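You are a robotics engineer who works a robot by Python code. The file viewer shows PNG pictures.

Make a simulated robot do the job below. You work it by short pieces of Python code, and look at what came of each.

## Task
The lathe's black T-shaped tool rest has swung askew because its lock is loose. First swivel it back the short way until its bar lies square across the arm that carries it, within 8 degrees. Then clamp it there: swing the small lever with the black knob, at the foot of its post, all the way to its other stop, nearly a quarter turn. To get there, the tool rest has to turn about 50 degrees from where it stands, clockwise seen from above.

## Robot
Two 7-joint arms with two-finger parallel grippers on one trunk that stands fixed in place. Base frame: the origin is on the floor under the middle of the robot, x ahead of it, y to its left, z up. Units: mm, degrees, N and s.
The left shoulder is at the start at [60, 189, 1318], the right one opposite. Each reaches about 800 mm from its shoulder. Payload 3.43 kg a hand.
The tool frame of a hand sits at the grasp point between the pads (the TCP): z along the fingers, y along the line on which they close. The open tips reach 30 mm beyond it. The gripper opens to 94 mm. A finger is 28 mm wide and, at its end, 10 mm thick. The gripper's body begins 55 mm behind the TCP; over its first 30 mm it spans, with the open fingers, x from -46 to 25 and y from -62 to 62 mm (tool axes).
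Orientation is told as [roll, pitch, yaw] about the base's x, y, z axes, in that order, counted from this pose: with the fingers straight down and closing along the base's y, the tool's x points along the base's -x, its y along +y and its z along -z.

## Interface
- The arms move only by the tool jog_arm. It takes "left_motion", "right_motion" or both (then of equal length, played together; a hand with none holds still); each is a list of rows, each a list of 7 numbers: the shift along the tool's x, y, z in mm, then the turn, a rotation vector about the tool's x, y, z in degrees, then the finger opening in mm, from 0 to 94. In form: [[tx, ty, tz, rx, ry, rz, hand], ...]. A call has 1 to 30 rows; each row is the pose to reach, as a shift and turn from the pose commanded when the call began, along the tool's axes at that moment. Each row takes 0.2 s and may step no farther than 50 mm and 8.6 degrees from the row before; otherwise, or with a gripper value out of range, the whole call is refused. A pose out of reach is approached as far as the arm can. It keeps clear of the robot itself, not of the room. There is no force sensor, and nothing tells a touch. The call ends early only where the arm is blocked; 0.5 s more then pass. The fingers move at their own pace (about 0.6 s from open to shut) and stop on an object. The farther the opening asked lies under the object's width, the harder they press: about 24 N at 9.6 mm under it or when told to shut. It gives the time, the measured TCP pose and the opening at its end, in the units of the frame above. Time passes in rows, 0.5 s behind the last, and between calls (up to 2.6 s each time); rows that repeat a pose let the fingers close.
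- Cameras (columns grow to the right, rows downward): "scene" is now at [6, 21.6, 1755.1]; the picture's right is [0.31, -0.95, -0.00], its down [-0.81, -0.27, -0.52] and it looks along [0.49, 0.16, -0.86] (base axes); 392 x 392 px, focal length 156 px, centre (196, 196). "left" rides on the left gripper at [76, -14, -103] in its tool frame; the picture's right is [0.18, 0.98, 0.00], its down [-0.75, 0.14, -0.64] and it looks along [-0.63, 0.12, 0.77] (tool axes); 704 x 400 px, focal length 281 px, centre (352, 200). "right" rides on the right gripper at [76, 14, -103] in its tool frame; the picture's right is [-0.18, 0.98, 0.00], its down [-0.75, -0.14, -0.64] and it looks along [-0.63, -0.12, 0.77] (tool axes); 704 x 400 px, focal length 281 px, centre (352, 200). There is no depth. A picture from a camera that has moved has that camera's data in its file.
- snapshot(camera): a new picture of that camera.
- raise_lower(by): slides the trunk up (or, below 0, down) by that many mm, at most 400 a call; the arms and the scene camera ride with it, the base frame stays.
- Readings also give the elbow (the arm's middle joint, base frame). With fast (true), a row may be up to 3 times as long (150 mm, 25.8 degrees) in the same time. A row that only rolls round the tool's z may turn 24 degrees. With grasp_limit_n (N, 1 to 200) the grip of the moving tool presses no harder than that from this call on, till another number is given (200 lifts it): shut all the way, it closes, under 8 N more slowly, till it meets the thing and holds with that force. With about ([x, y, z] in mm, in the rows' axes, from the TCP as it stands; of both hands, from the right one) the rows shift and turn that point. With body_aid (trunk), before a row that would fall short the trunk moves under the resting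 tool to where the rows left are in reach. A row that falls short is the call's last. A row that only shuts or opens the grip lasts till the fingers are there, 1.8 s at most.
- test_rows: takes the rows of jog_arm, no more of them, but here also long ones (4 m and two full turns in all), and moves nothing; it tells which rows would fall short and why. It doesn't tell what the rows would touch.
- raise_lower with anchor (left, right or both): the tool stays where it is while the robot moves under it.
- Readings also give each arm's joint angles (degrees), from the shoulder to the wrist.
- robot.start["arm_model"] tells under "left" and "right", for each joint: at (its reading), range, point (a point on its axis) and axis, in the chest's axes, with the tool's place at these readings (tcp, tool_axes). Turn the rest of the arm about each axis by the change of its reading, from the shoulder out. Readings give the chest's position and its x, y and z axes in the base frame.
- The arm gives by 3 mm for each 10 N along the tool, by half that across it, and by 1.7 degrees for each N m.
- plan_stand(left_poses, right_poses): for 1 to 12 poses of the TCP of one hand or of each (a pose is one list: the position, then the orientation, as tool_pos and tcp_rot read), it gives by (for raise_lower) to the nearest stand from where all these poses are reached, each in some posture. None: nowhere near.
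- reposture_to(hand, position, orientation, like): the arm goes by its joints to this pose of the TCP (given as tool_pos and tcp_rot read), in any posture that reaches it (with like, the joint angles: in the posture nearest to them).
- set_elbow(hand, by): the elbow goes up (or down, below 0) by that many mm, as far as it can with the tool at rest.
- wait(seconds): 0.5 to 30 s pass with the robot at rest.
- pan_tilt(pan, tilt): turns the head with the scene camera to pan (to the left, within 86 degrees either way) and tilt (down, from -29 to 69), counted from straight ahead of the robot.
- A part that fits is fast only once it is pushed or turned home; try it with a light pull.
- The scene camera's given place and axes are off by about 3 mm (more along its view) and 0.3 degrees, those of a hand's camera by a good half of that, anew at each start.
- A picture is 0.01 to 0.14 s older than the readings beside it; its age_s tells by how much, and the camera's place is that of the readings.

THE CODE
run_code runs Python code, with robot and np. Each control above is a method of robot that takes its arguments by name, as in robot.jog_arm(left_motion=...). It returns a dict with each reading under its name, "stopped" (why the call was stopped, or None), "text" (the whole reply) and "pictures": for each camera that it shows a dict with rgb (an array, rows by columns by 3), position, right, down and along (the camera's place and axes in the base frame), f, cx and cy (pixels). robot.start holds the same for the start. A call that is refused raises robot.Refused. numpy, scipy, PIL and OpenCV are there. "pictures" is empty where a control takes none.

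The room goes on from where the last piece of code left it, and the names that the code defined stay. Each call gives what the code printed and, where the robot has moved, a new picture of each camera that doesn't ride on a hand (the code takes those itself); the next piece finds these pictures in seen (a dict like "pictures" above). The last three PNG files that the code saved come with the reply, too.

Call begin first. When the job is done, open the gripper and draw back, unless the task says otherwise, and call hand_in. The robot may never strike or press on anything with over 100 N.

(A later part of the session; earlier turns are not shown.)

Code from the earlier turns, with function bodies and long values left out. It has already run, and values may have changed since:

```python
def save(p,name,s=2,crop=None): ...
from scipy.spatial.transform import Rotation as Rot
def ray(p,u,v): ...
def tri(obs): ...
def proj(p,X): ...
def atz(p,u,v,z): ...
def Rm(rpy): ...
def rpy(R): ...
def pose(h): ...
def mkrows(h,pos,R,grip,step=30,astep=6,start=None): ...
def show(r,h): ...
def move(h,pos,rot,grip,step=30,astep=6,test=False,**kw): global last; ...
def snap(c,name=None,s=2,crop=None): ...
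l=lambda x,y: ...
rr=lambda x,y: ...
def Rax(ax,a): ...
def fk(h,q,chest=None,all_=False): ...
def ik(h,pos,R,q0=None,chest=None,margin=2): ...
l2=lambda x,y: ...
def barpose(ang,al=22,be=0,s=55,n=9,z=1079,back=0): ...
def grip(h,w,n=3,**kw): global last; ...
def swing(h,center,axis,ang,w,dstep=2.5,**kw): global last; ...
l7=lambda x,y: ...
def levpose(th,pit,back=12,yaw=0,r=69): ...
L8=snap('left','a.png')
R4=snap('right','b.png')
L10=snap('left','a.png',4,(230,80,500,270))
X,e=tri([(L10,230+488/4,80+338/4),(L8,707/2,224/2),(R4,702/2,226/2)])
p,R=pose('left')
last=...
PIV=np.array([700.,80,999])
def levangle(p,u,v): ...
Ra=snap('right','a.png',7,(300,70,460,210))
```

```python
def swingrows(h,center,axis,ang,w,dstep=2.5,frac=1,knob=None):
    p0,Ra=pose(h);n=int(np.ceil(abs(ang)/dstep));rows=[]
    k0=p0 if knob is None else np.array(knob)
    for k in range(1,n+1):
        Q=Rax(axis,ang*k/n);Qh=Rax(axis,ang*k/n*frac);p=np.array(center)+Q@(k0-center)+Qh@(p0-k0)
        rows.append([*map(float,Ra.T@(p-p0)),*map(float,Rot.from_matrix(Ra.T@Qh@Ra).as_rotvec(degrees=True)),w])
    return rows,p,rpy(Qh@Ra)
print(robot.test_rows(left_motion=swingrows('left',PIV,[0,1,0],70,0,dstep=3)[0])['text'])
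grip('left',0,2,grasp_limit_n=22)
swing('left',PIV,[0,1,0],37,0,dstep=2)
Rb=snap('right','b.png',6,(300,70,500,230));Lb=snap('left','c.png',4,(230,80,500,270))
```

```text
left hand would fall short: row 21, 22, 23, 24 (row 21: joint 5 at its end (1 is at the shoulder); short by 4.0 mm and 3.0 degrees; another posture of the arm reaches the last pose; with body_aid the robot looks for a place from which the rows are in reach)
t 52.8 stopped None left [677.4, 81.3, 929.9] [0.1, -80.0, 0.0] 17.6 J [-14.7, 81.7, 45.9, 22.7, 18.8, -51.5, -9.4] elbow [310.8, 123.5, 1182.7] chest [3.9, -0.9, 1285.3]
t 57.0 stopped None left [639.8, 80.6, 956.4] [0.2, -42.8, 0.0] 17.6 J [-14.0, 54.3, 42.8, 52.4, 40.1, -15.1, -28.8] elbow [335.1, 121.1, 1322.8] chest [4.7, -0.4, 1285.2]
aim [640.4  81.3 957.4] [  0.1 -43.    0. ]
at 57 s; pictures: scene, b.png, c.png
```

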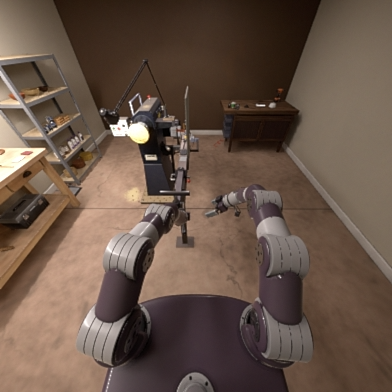

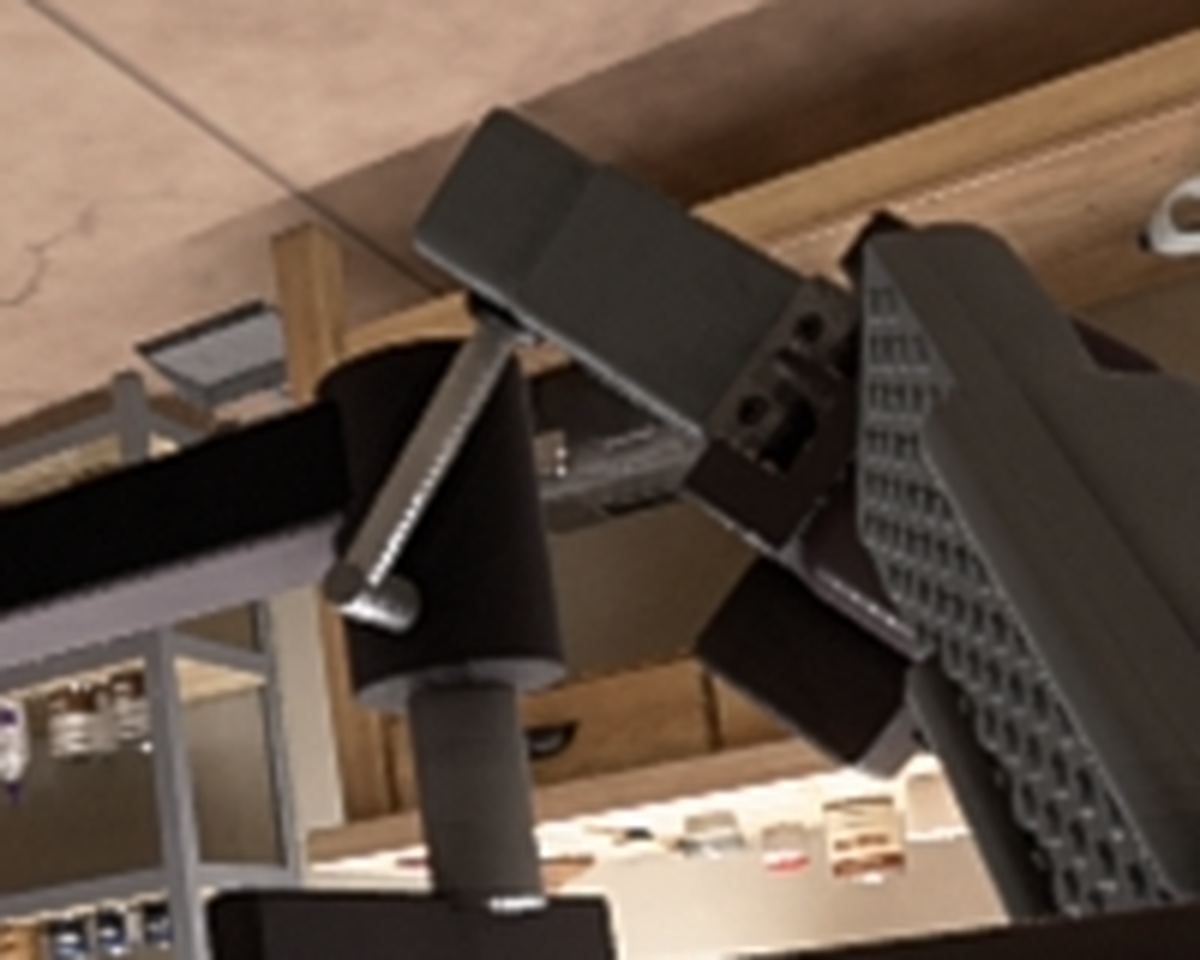

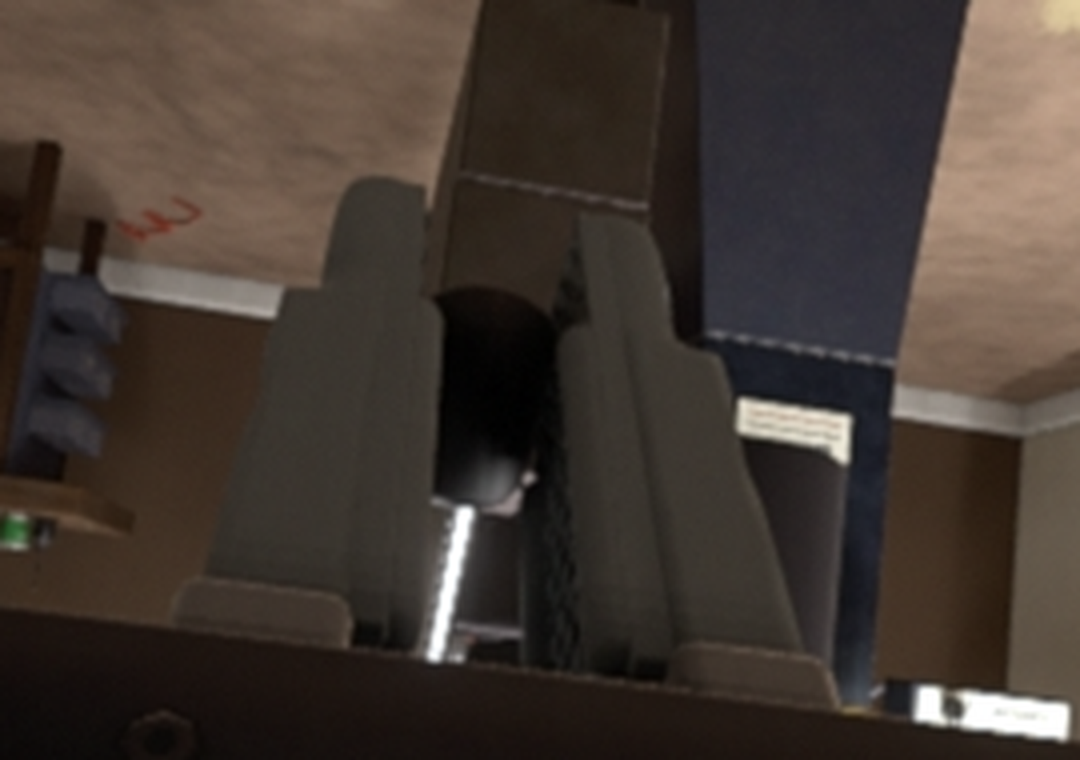

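```python
def lever(p,a,b):
    A=levangle(p,*a);B=levangle(p,*b);d=B-A;return A,B,np.degrees(np.arctan2(-d[0],-d[2]))
print('now',lever(Rb,(300+368/6,70+570/6),(300+497/6,70+335/6)))
print('start',lever(Ra,(300+408/7,70+650/7),(300+376/7,70+390/7)))
grip('left',25,3)
K=PIV+Rax([0,1,0],45)@np.array([-0.5,0,-68.5]);R=Rm([0,-80,0]);p=K-10*R[:,2]
move('left',p,R,25,step=5,astep=4,test=True)
move('left',p,R,25,step=5,astep=4);print(p)
Rb=snap('right','b.png',6,(300,70,500,230));Lb=snap('left','c.png',4,(230,80,500,270))
```

```text
now (array([695.1,  80. , 996.5]), array([661.2,  80. , 958.2]), np.float64(41.490056328475625))
start (array([700.7,  80. , 993.5]), array([700.3,  80. , 946.4]), np.float64(0.4499945844011946))
t 57.7 stopped None left [639.1, 77.7, 956.8] [0.2, -42.7, 0.0] 25.6 J [-14.2, 54.7, 41.8, 52.9, 41.1, -14.9, -29.7] elbow [332.1, 119.4, 1324.8] chest [3.9, -1.1, 1285.3]
every row is in reach
t 60.1 stopped None left [642.4, 81.8, 951.4] [-0.6, -80.2, 0.3] 25.6 J [-15.6, 67.4, 58.0, 32.1, 17.7, -58.7, -6.7] elbow [307.3, 120.2, 1226.2] chest [3.1, 0.1, 1284.6]
[641.4  80.  952.7]
at 60 s; pictures: scene, b.png, c.png
```

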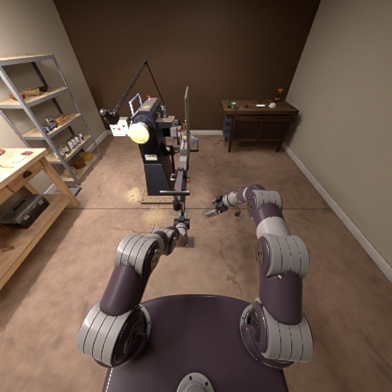

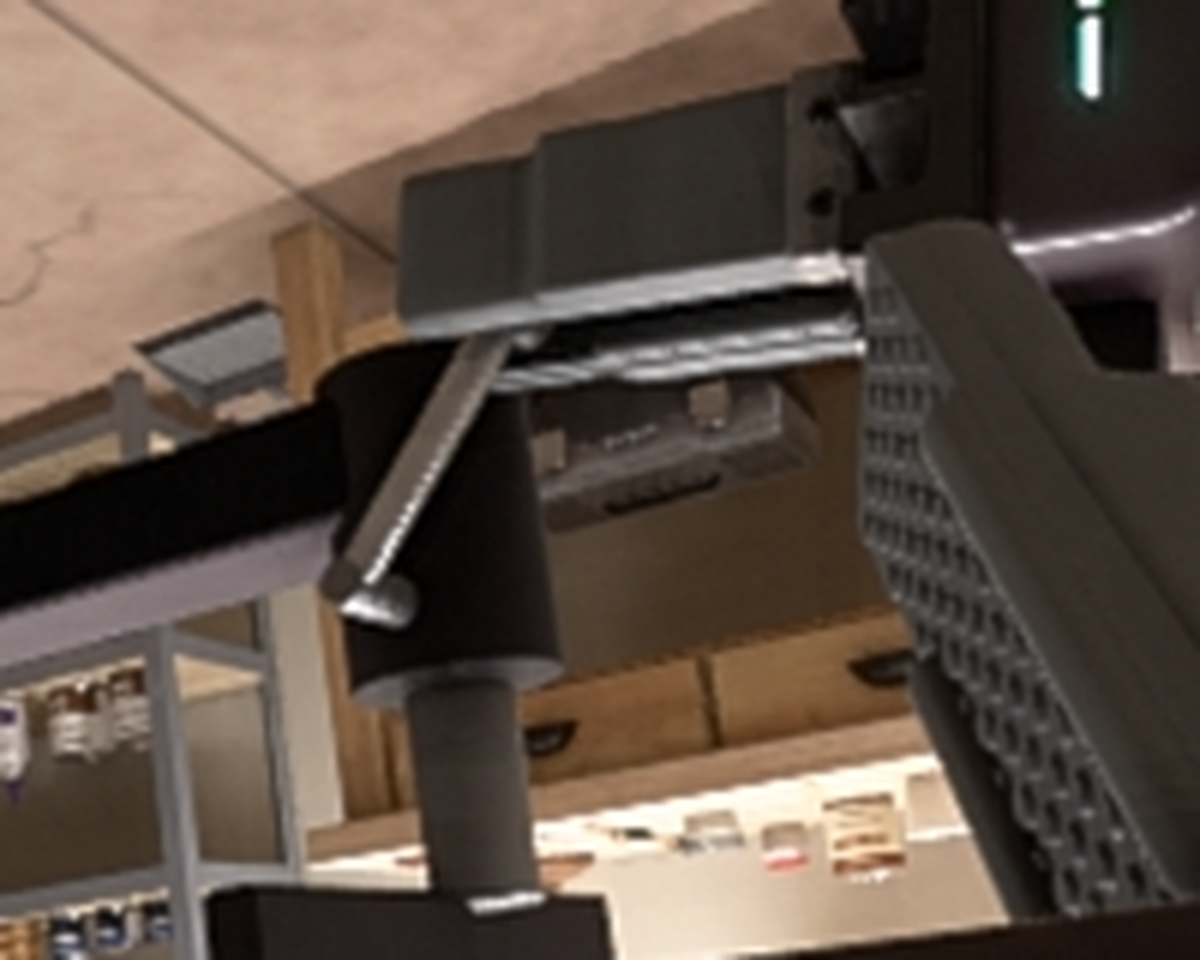

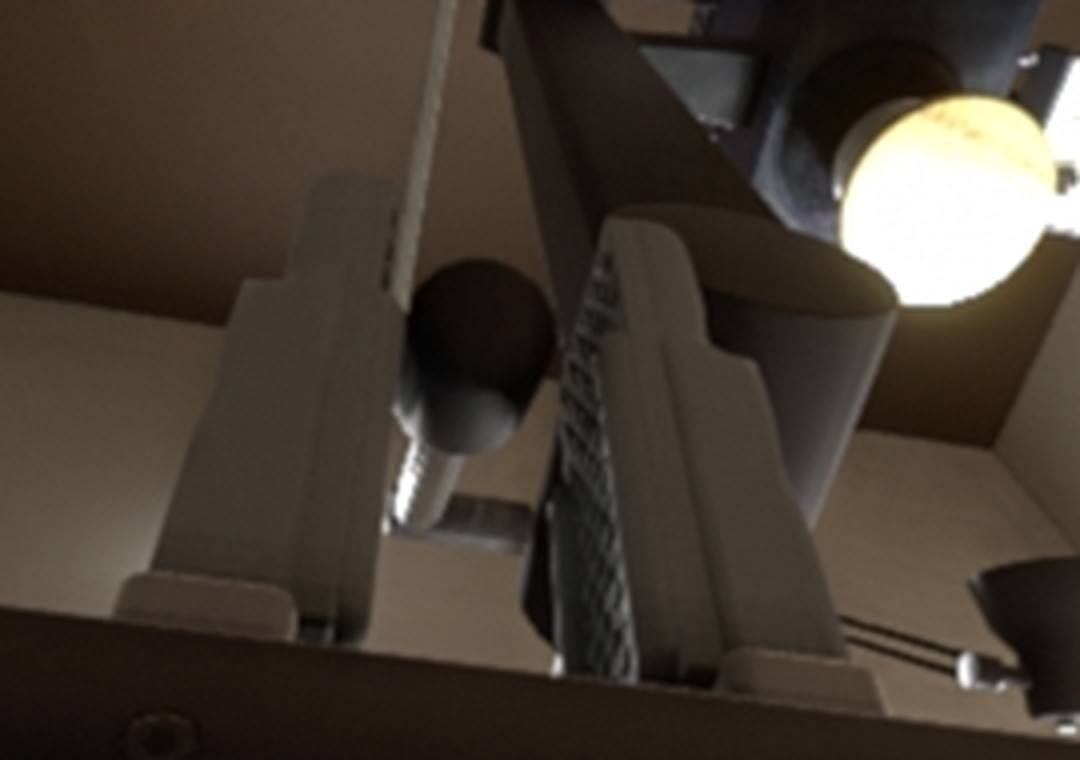

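```python
last=robot.jog_arm(left_motion=[[0,-1.5,2,0,0,0,25]]*2);show(last,'left')
grip('left',0,4,grasp_limit_n=22)
print(robot.test_rows(left_motion=swingrows('left',PIV,[0,1,0],52,0,dstep=2)[0])['text'])
swing('left',PIV,[0,1,0],30,0,dstep=2)
Rb=snap('right','b.png',6,(300,70,500,230));Lb=snap('left','c.png',4,(230,80,500,270))
```

```text
t 60.8 stopped None left [643.2, 81.2, 952.0] [-0.5, -80.1, 0.2] 25.6 J [-15.7, 68.0, 57.4, 31.8, 18.0, -58.3, -6.9] elbow [306.6, 119.6, 1225.5] chest [3.1, 0.1, 1284.6]
t 61.9 stopped None left [643.2, 81.4, 952.1] [-0.4, -80.1, 0.3] 21.0 J [-15.8, 68.0, 57.3, 31.7, 18.2, -58.3, -7.0] elbow [306.6, 119.6, 1225.5] chest [2.9, 0.3, 1284.6]
every row is in reach
t 65.3 stopped None left [627.1, 80.7, 985.8] [0.0, -49.7, -0.1] 21.2 J [-14.9, 43.8, 55.0, 52.8, 29.5, -23.4, -17.8] elbow [310.6, 122.0, 1337.2] chest [3.1, 0.3, 1285.8]
aim [627.4  81.4 986.8] [ -0.2 -50.1   0.1]
at 65 s; pictures: scene, b.png, c.png
```

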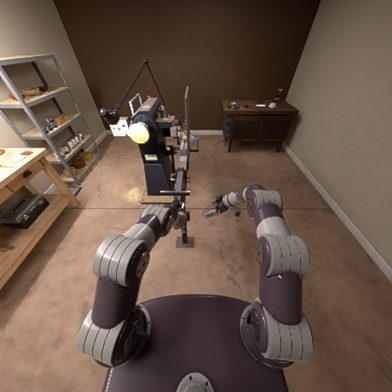

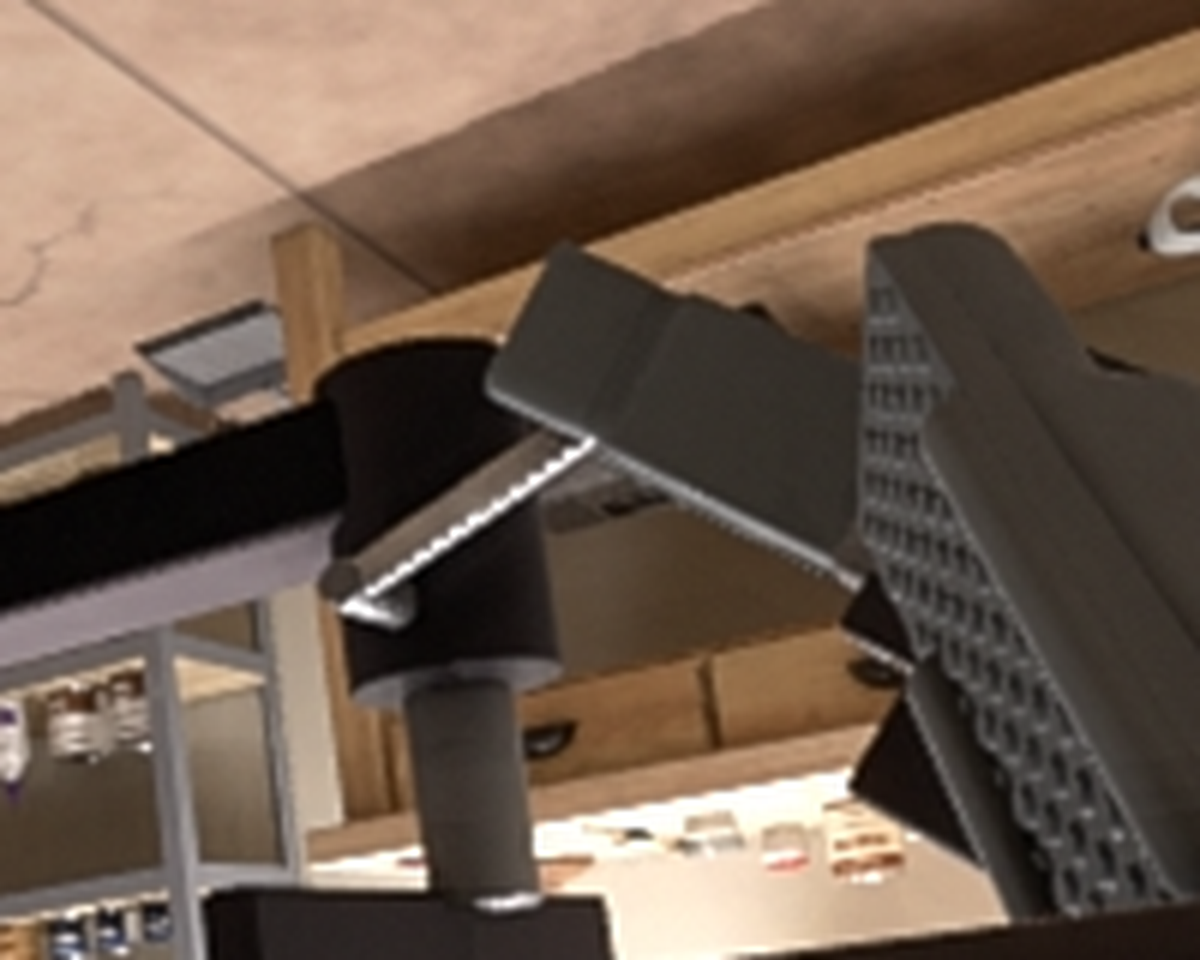

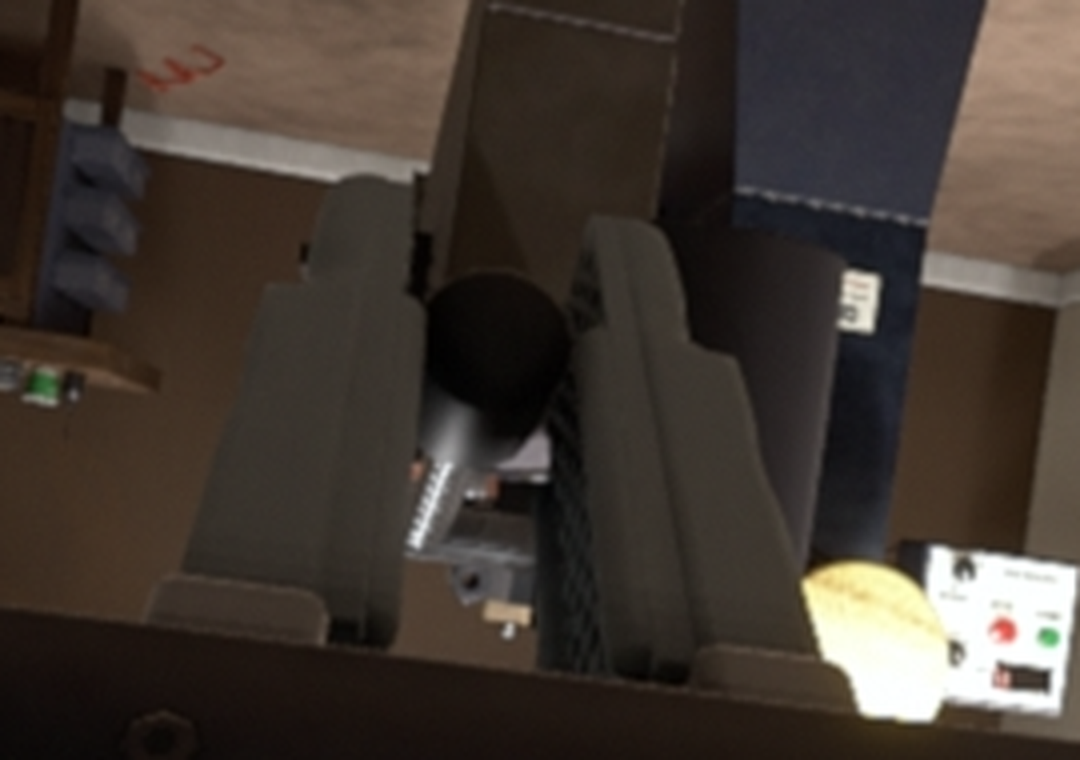

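```python
print('now',lever(Rb,(300+375/6,70+575/6),(300+575/6,70+440/6)))
ims=[]
for i in range(3):
    swing('left',PIV,[0,1,0],5,0,dstep=1.7)
    Rb=snap('right');ims.append(Rb)
    save(Rb,'abc'[i]+'.png',8,(340,110,460,200))
```

```text
now (array([692.7,  80. , 998. ]), array([648.2,  80. , 983.1]), np.float64(71.51376925811557))
t 66.1 stopped None left [625.9, 81.2, 991.2] [-0.2, -45.1, -0.1] 21.1 J [-14.4, 43.7, 50.1, 56.1, 35.4, -17.3, -24.0] elbow [314.0, 123.7, 1352.5] chest [2.8, 0.1, 1285.8]
aim [626.2  80.7 992.2] [ -0.  -44.7  -0.1]
t 67.0 stopped None left [625.4, 81.6, 997.4] [-0.1, -39.8, -0.2] 21.1 J [-14.0, 46.6, 39.1, 63.6, 46.7, -12.2, -35.3] elbow [329.0, 121.6, 1370.8] chest [2.8, 0.2, 1285.7]
aim [625.5  81.2 997.7] [ -0.2 -40.1  -0.1]
t 68.0 stopped None left [623.8, 80.1, 998.5] [-0.2, -34.3, 0.0] 17.6 J [-13.5, 54.2, 20.3, 75.5, 62.1, -8.4, -50.7] elbow [342.9, 121.7, 1388.8] chest [3.7, 0.1, 1283.8]
aim [ 625.5   81.6 1003.9] [ -0.1 -34.8  -0.2]
at 68 s; pictures: scene, a.png, b.png, c.png
```

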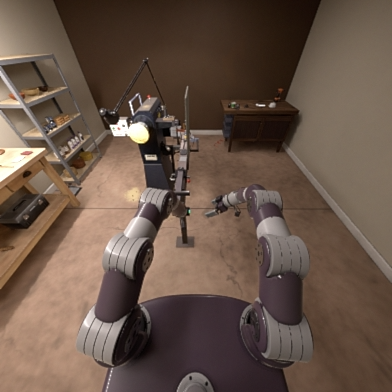

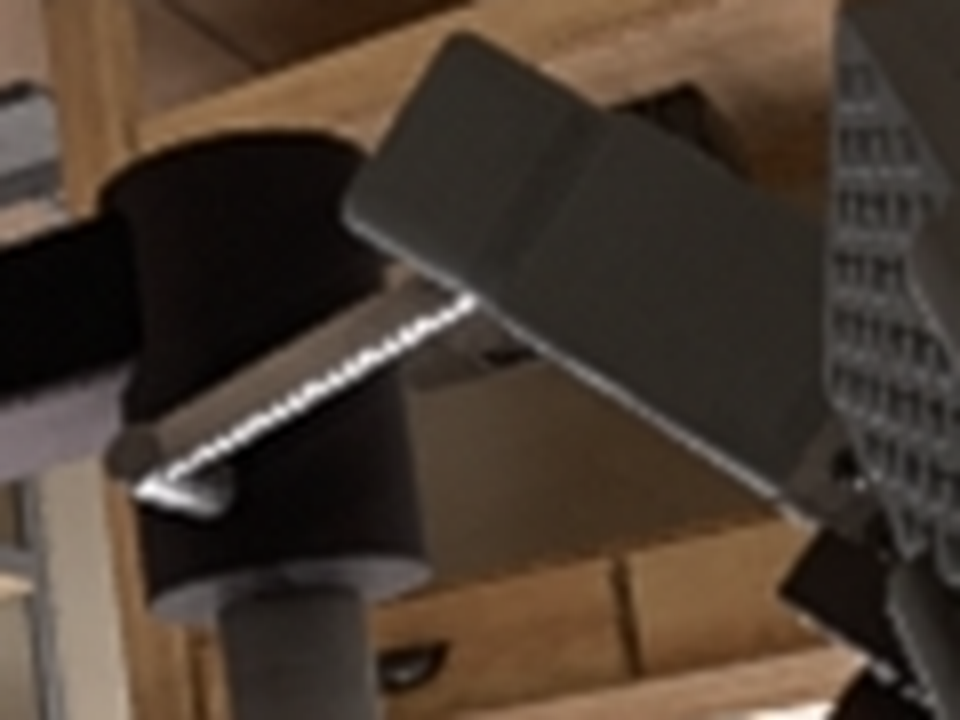

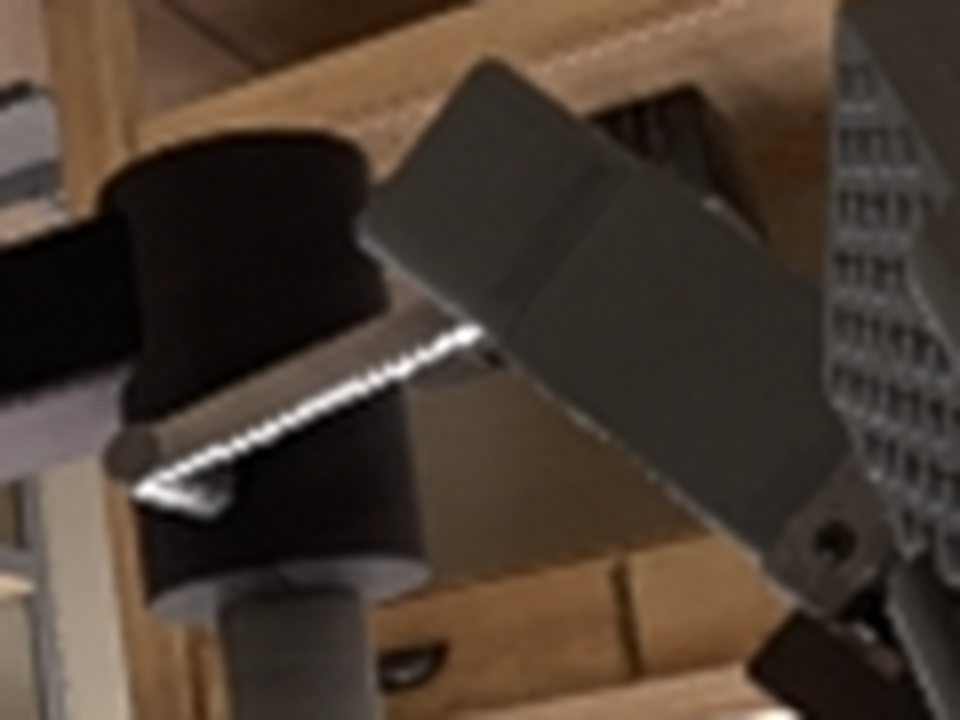

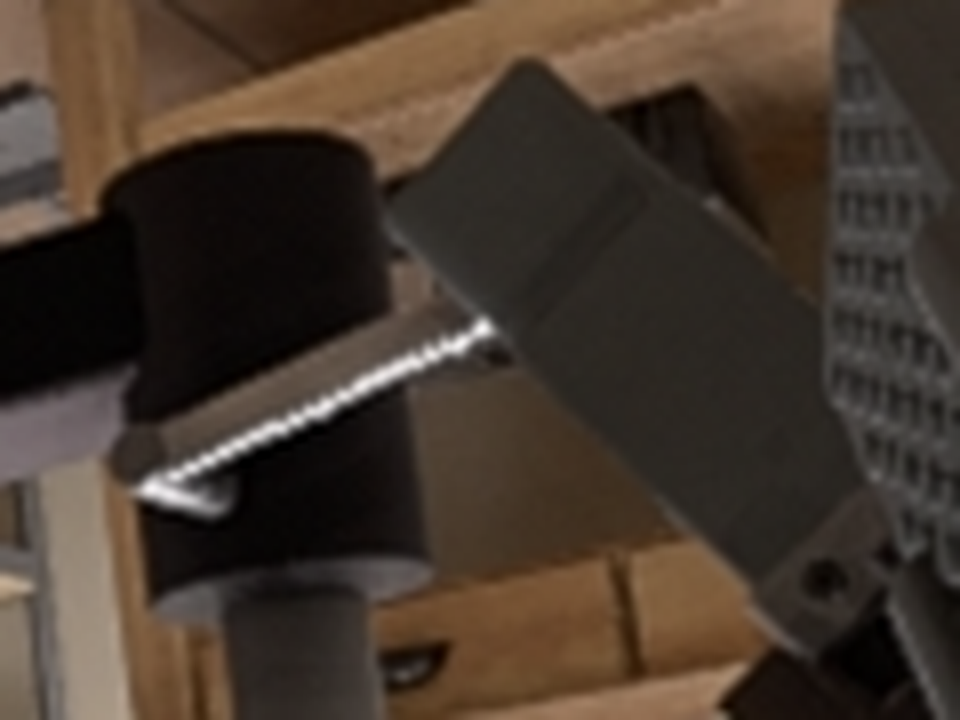

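```python
def hl(p):
    g=p['rgb'].astype(float).min(2);pts=[]
    for u in range(364,396):
        col=g[140:174,u];v0=int(np.argmax(col));w=np.clip(col[max(0,v0-2):v0+3]-110,0,None)
        if w.sum()>0: pts.append(levangle(p,u+.5,140+.5+(np.arange(max(0,v0-2),max(0,v0-2)+len(w))*w).sum()/w.sum()))
    pts=np.array(pts);k=np.polyfit(pts[:,0],pts[:,2],1)[0];return round(90-np.degrees(np.arctan(k)),1),len(pts)
print([hl(p) for p in ims])
p0,Rl=pose('left');d=Rl.T@np.array([0,0,2.5])
last=robot.jog_arm(left_motion=[[*map(float,d/2),0,0,0,0],[*map(float,d),0,0,0,0],[*map(float,d),0,0,0,0]]);show(last,'left')
Rb=snap('right','a.png',8,(340,110,460,200));print(hl(Rb));Lb=snap('left','c.png',4,(230,80,500,270))
```

```text
[(np.float64(75.5), 32), (np.float64(80.1), 32), (np.float64(79.9), 32)]
t 68.7 stopped None left [623.8, 80.2, 998.6] [-0.3, -34.2, 0.0] 17.5 J [-13.5, 54.6, 19.4, 76.0, 62.8, -8.2, -51.3] elbow [342.9, 121.7, 1388.8] chest [4.0, 0.2, 1283.9]
(np.float64(80.1), 32)
at 69 s; pictures: scene, a.png, c.png
```

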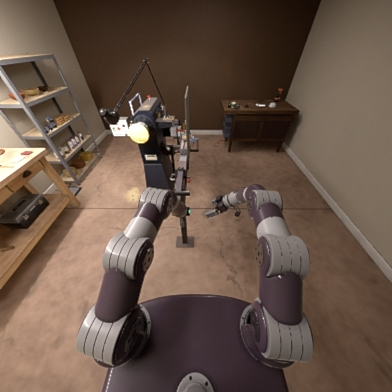

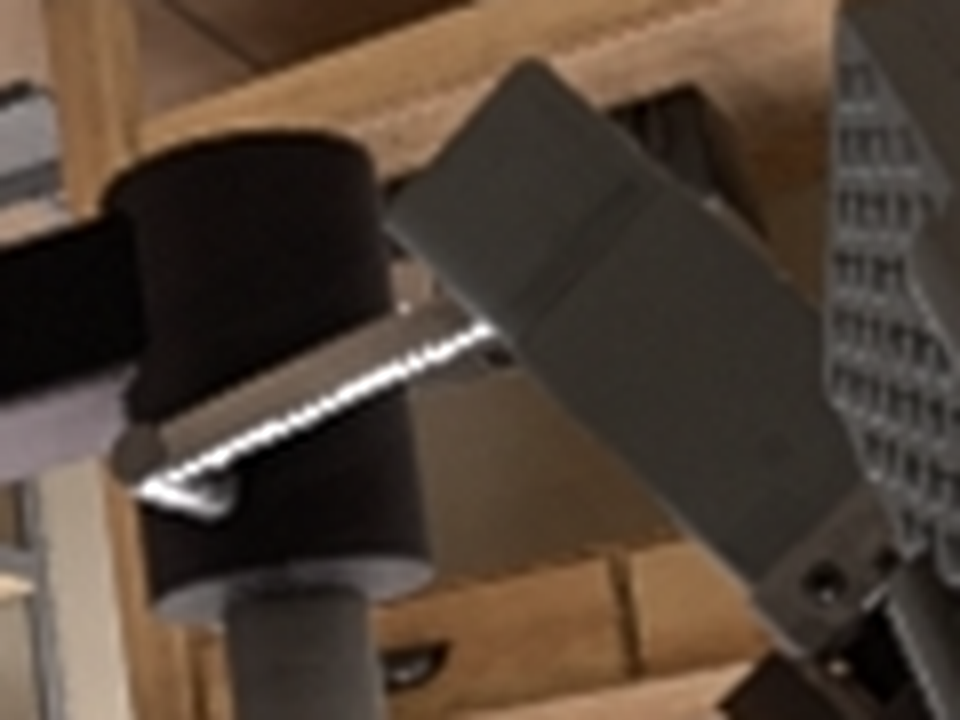

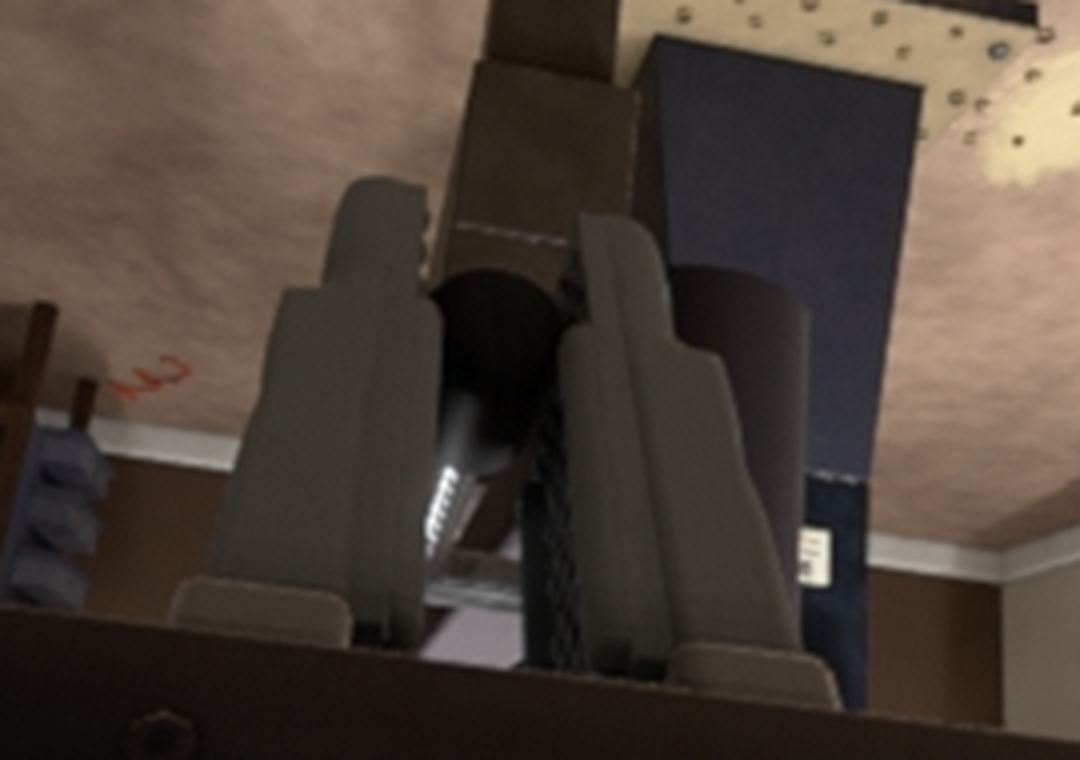

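```python
p0,Rl=pose('left');d=Rl.T@np.array([0,0,-3.])
last=robot.jog_arm(left_motion=[[*map(float,d),0,0,0,0]]+[[*map(float,d),0,0,0,44]]*4);show(last,'left')
p0,Rl=pose('left')
move('left',p0-70*Rl[:,2],Rl,44,step=12)
Rc=snap('right','a.png',6,(300,70,500,230));print(hl(Rc))
move('left',[530,130,1190],[0,-36,0],94,test=True)
```

```text
t 69.9 stopped None left [625.9, 82.3, 1005.4] [-0.3, -35.3, -0.1] 44.8 J [-13.5, 53.9, 19.8, 75.7, 62.2, -8.4, -50.9] elbow [341.0, 122.2, 1390.8] chest [2.8, -0.7, 1284.5]
t 71.6 stopped None left [585.8, 80.6, 1061.6] [-0.3, -35.3, -0.1] 44.8 J [-14.8, 38.0, 25.7, 86.7, 59.3, -9.5, -46.8] elbow [305.5, 123.3, 1449.6] chest [2.4, -0.6, 1284.5]
(np.float64(80.2), 32)
every row is in reach
at 72 s; pictures: scene, a.png
```

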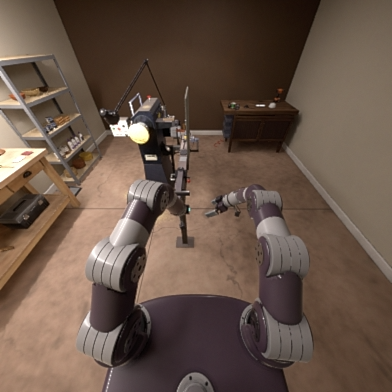

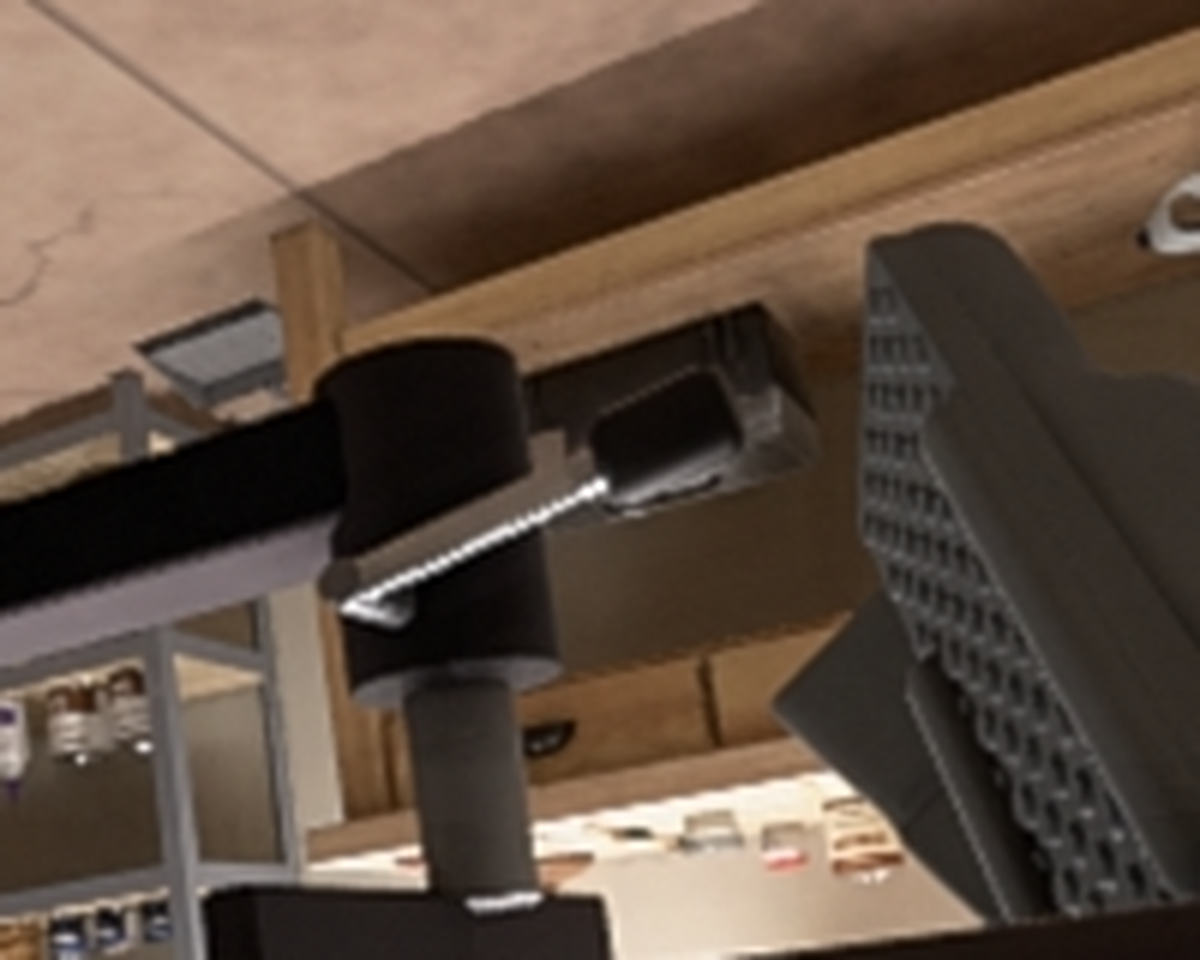

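```python
move('left',[530,130,1190],[0,-36,0],94)
last=robot.wait(seconds=3)
Rc=snap('right','a.png',2);print(hl(Rc))
Lf=snap('left','b.png',6,(240,0,460,200))
```

```text
t 73.7 stopped None left [529.5, 131.2, 1192.3] [0.3, -35.8, 0.1] 93.7 J [-9.6, 28.3, -6.8, 123.1, 88.9, -5.9, -81.0] elbow [223.0, 160.8, 1557.6] chest [2.4, -0.4, 1284.5]
(np.float64(80.1), 32)
at 77 s; pictures: scene, a.png, b.png
```

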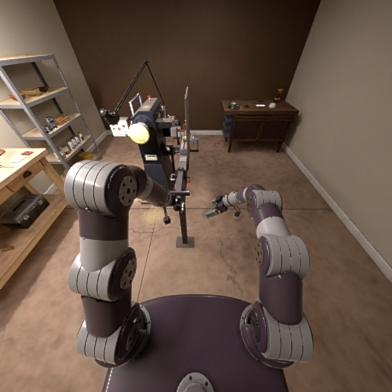

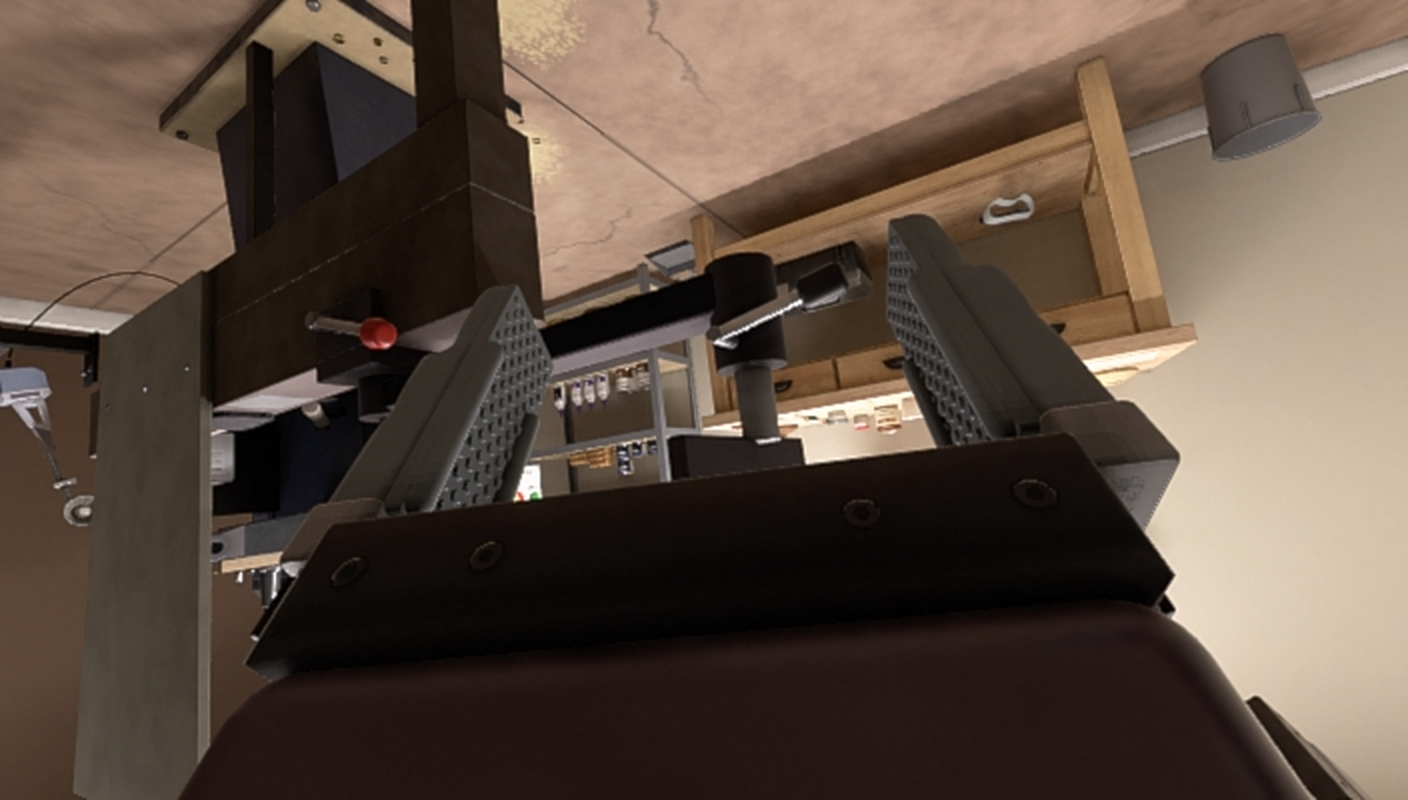

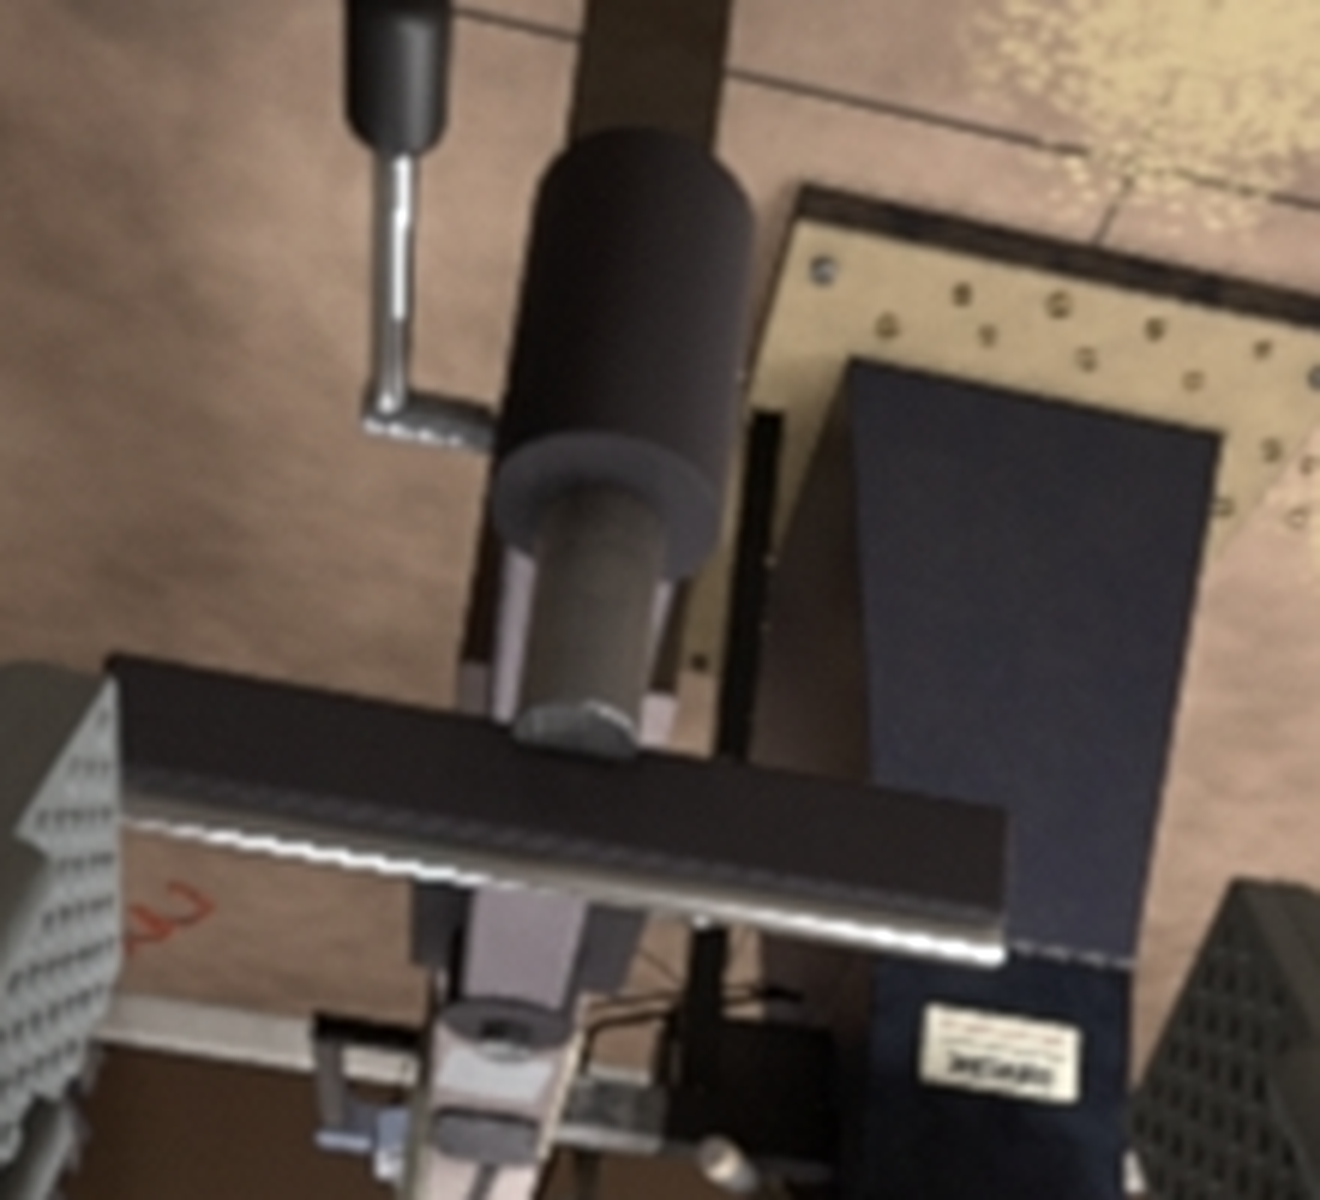

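```python
A=atz(Lf,240+140/6,822/6,1090);B=atz(Lf,240+995/6,955/6,1090);print(A,B,np.degrees(np.arctan2(*(B-A)[1::-1])))
move('right',[520,-170,1140],[0,-35,50],94,test=True)
r=move('right',[520,-170,1140],[0,-35,50],94)
Rz=snap('right','a.png',2)
```

```text
[ 717.    46.2 1090. ] [ 714.5  216.8 1090. ] 90.83955396762288
every row is in reach
t 78.2 stopped None right [520.8, -171.7, 1141.8] [-0.1, -35.0, 49.9] 94.1 J [10.8, 15.5, 40.0, 85.5, 59.3, 35.4, -109.5] elbow [250.4, -224.6, 1497.9] chest [1.3, -0.6, 1284.7]
at 78 s; pictures: scene, a.png
```

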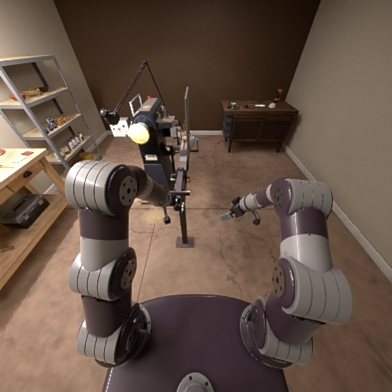

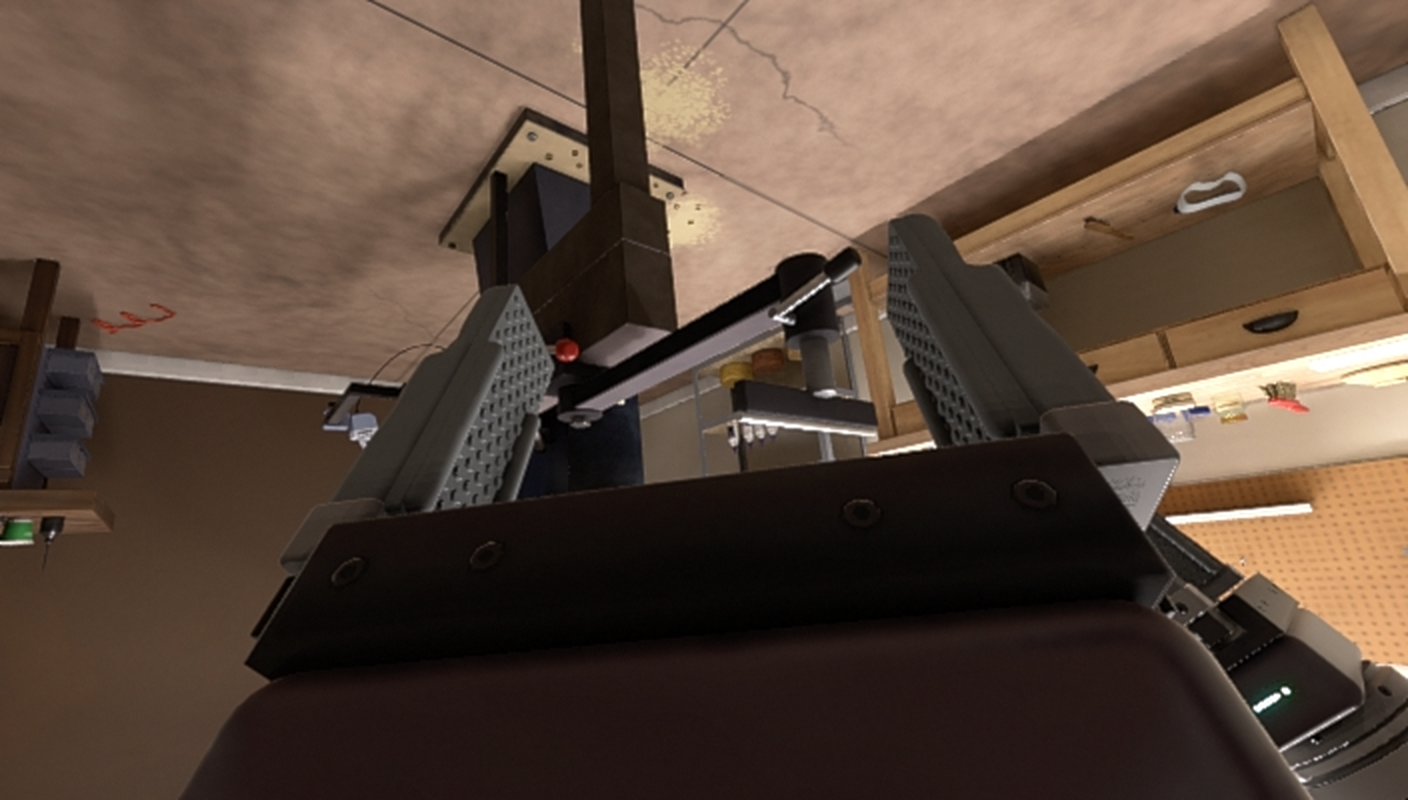

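Request:
hand_in()

```text
Handed in.
```

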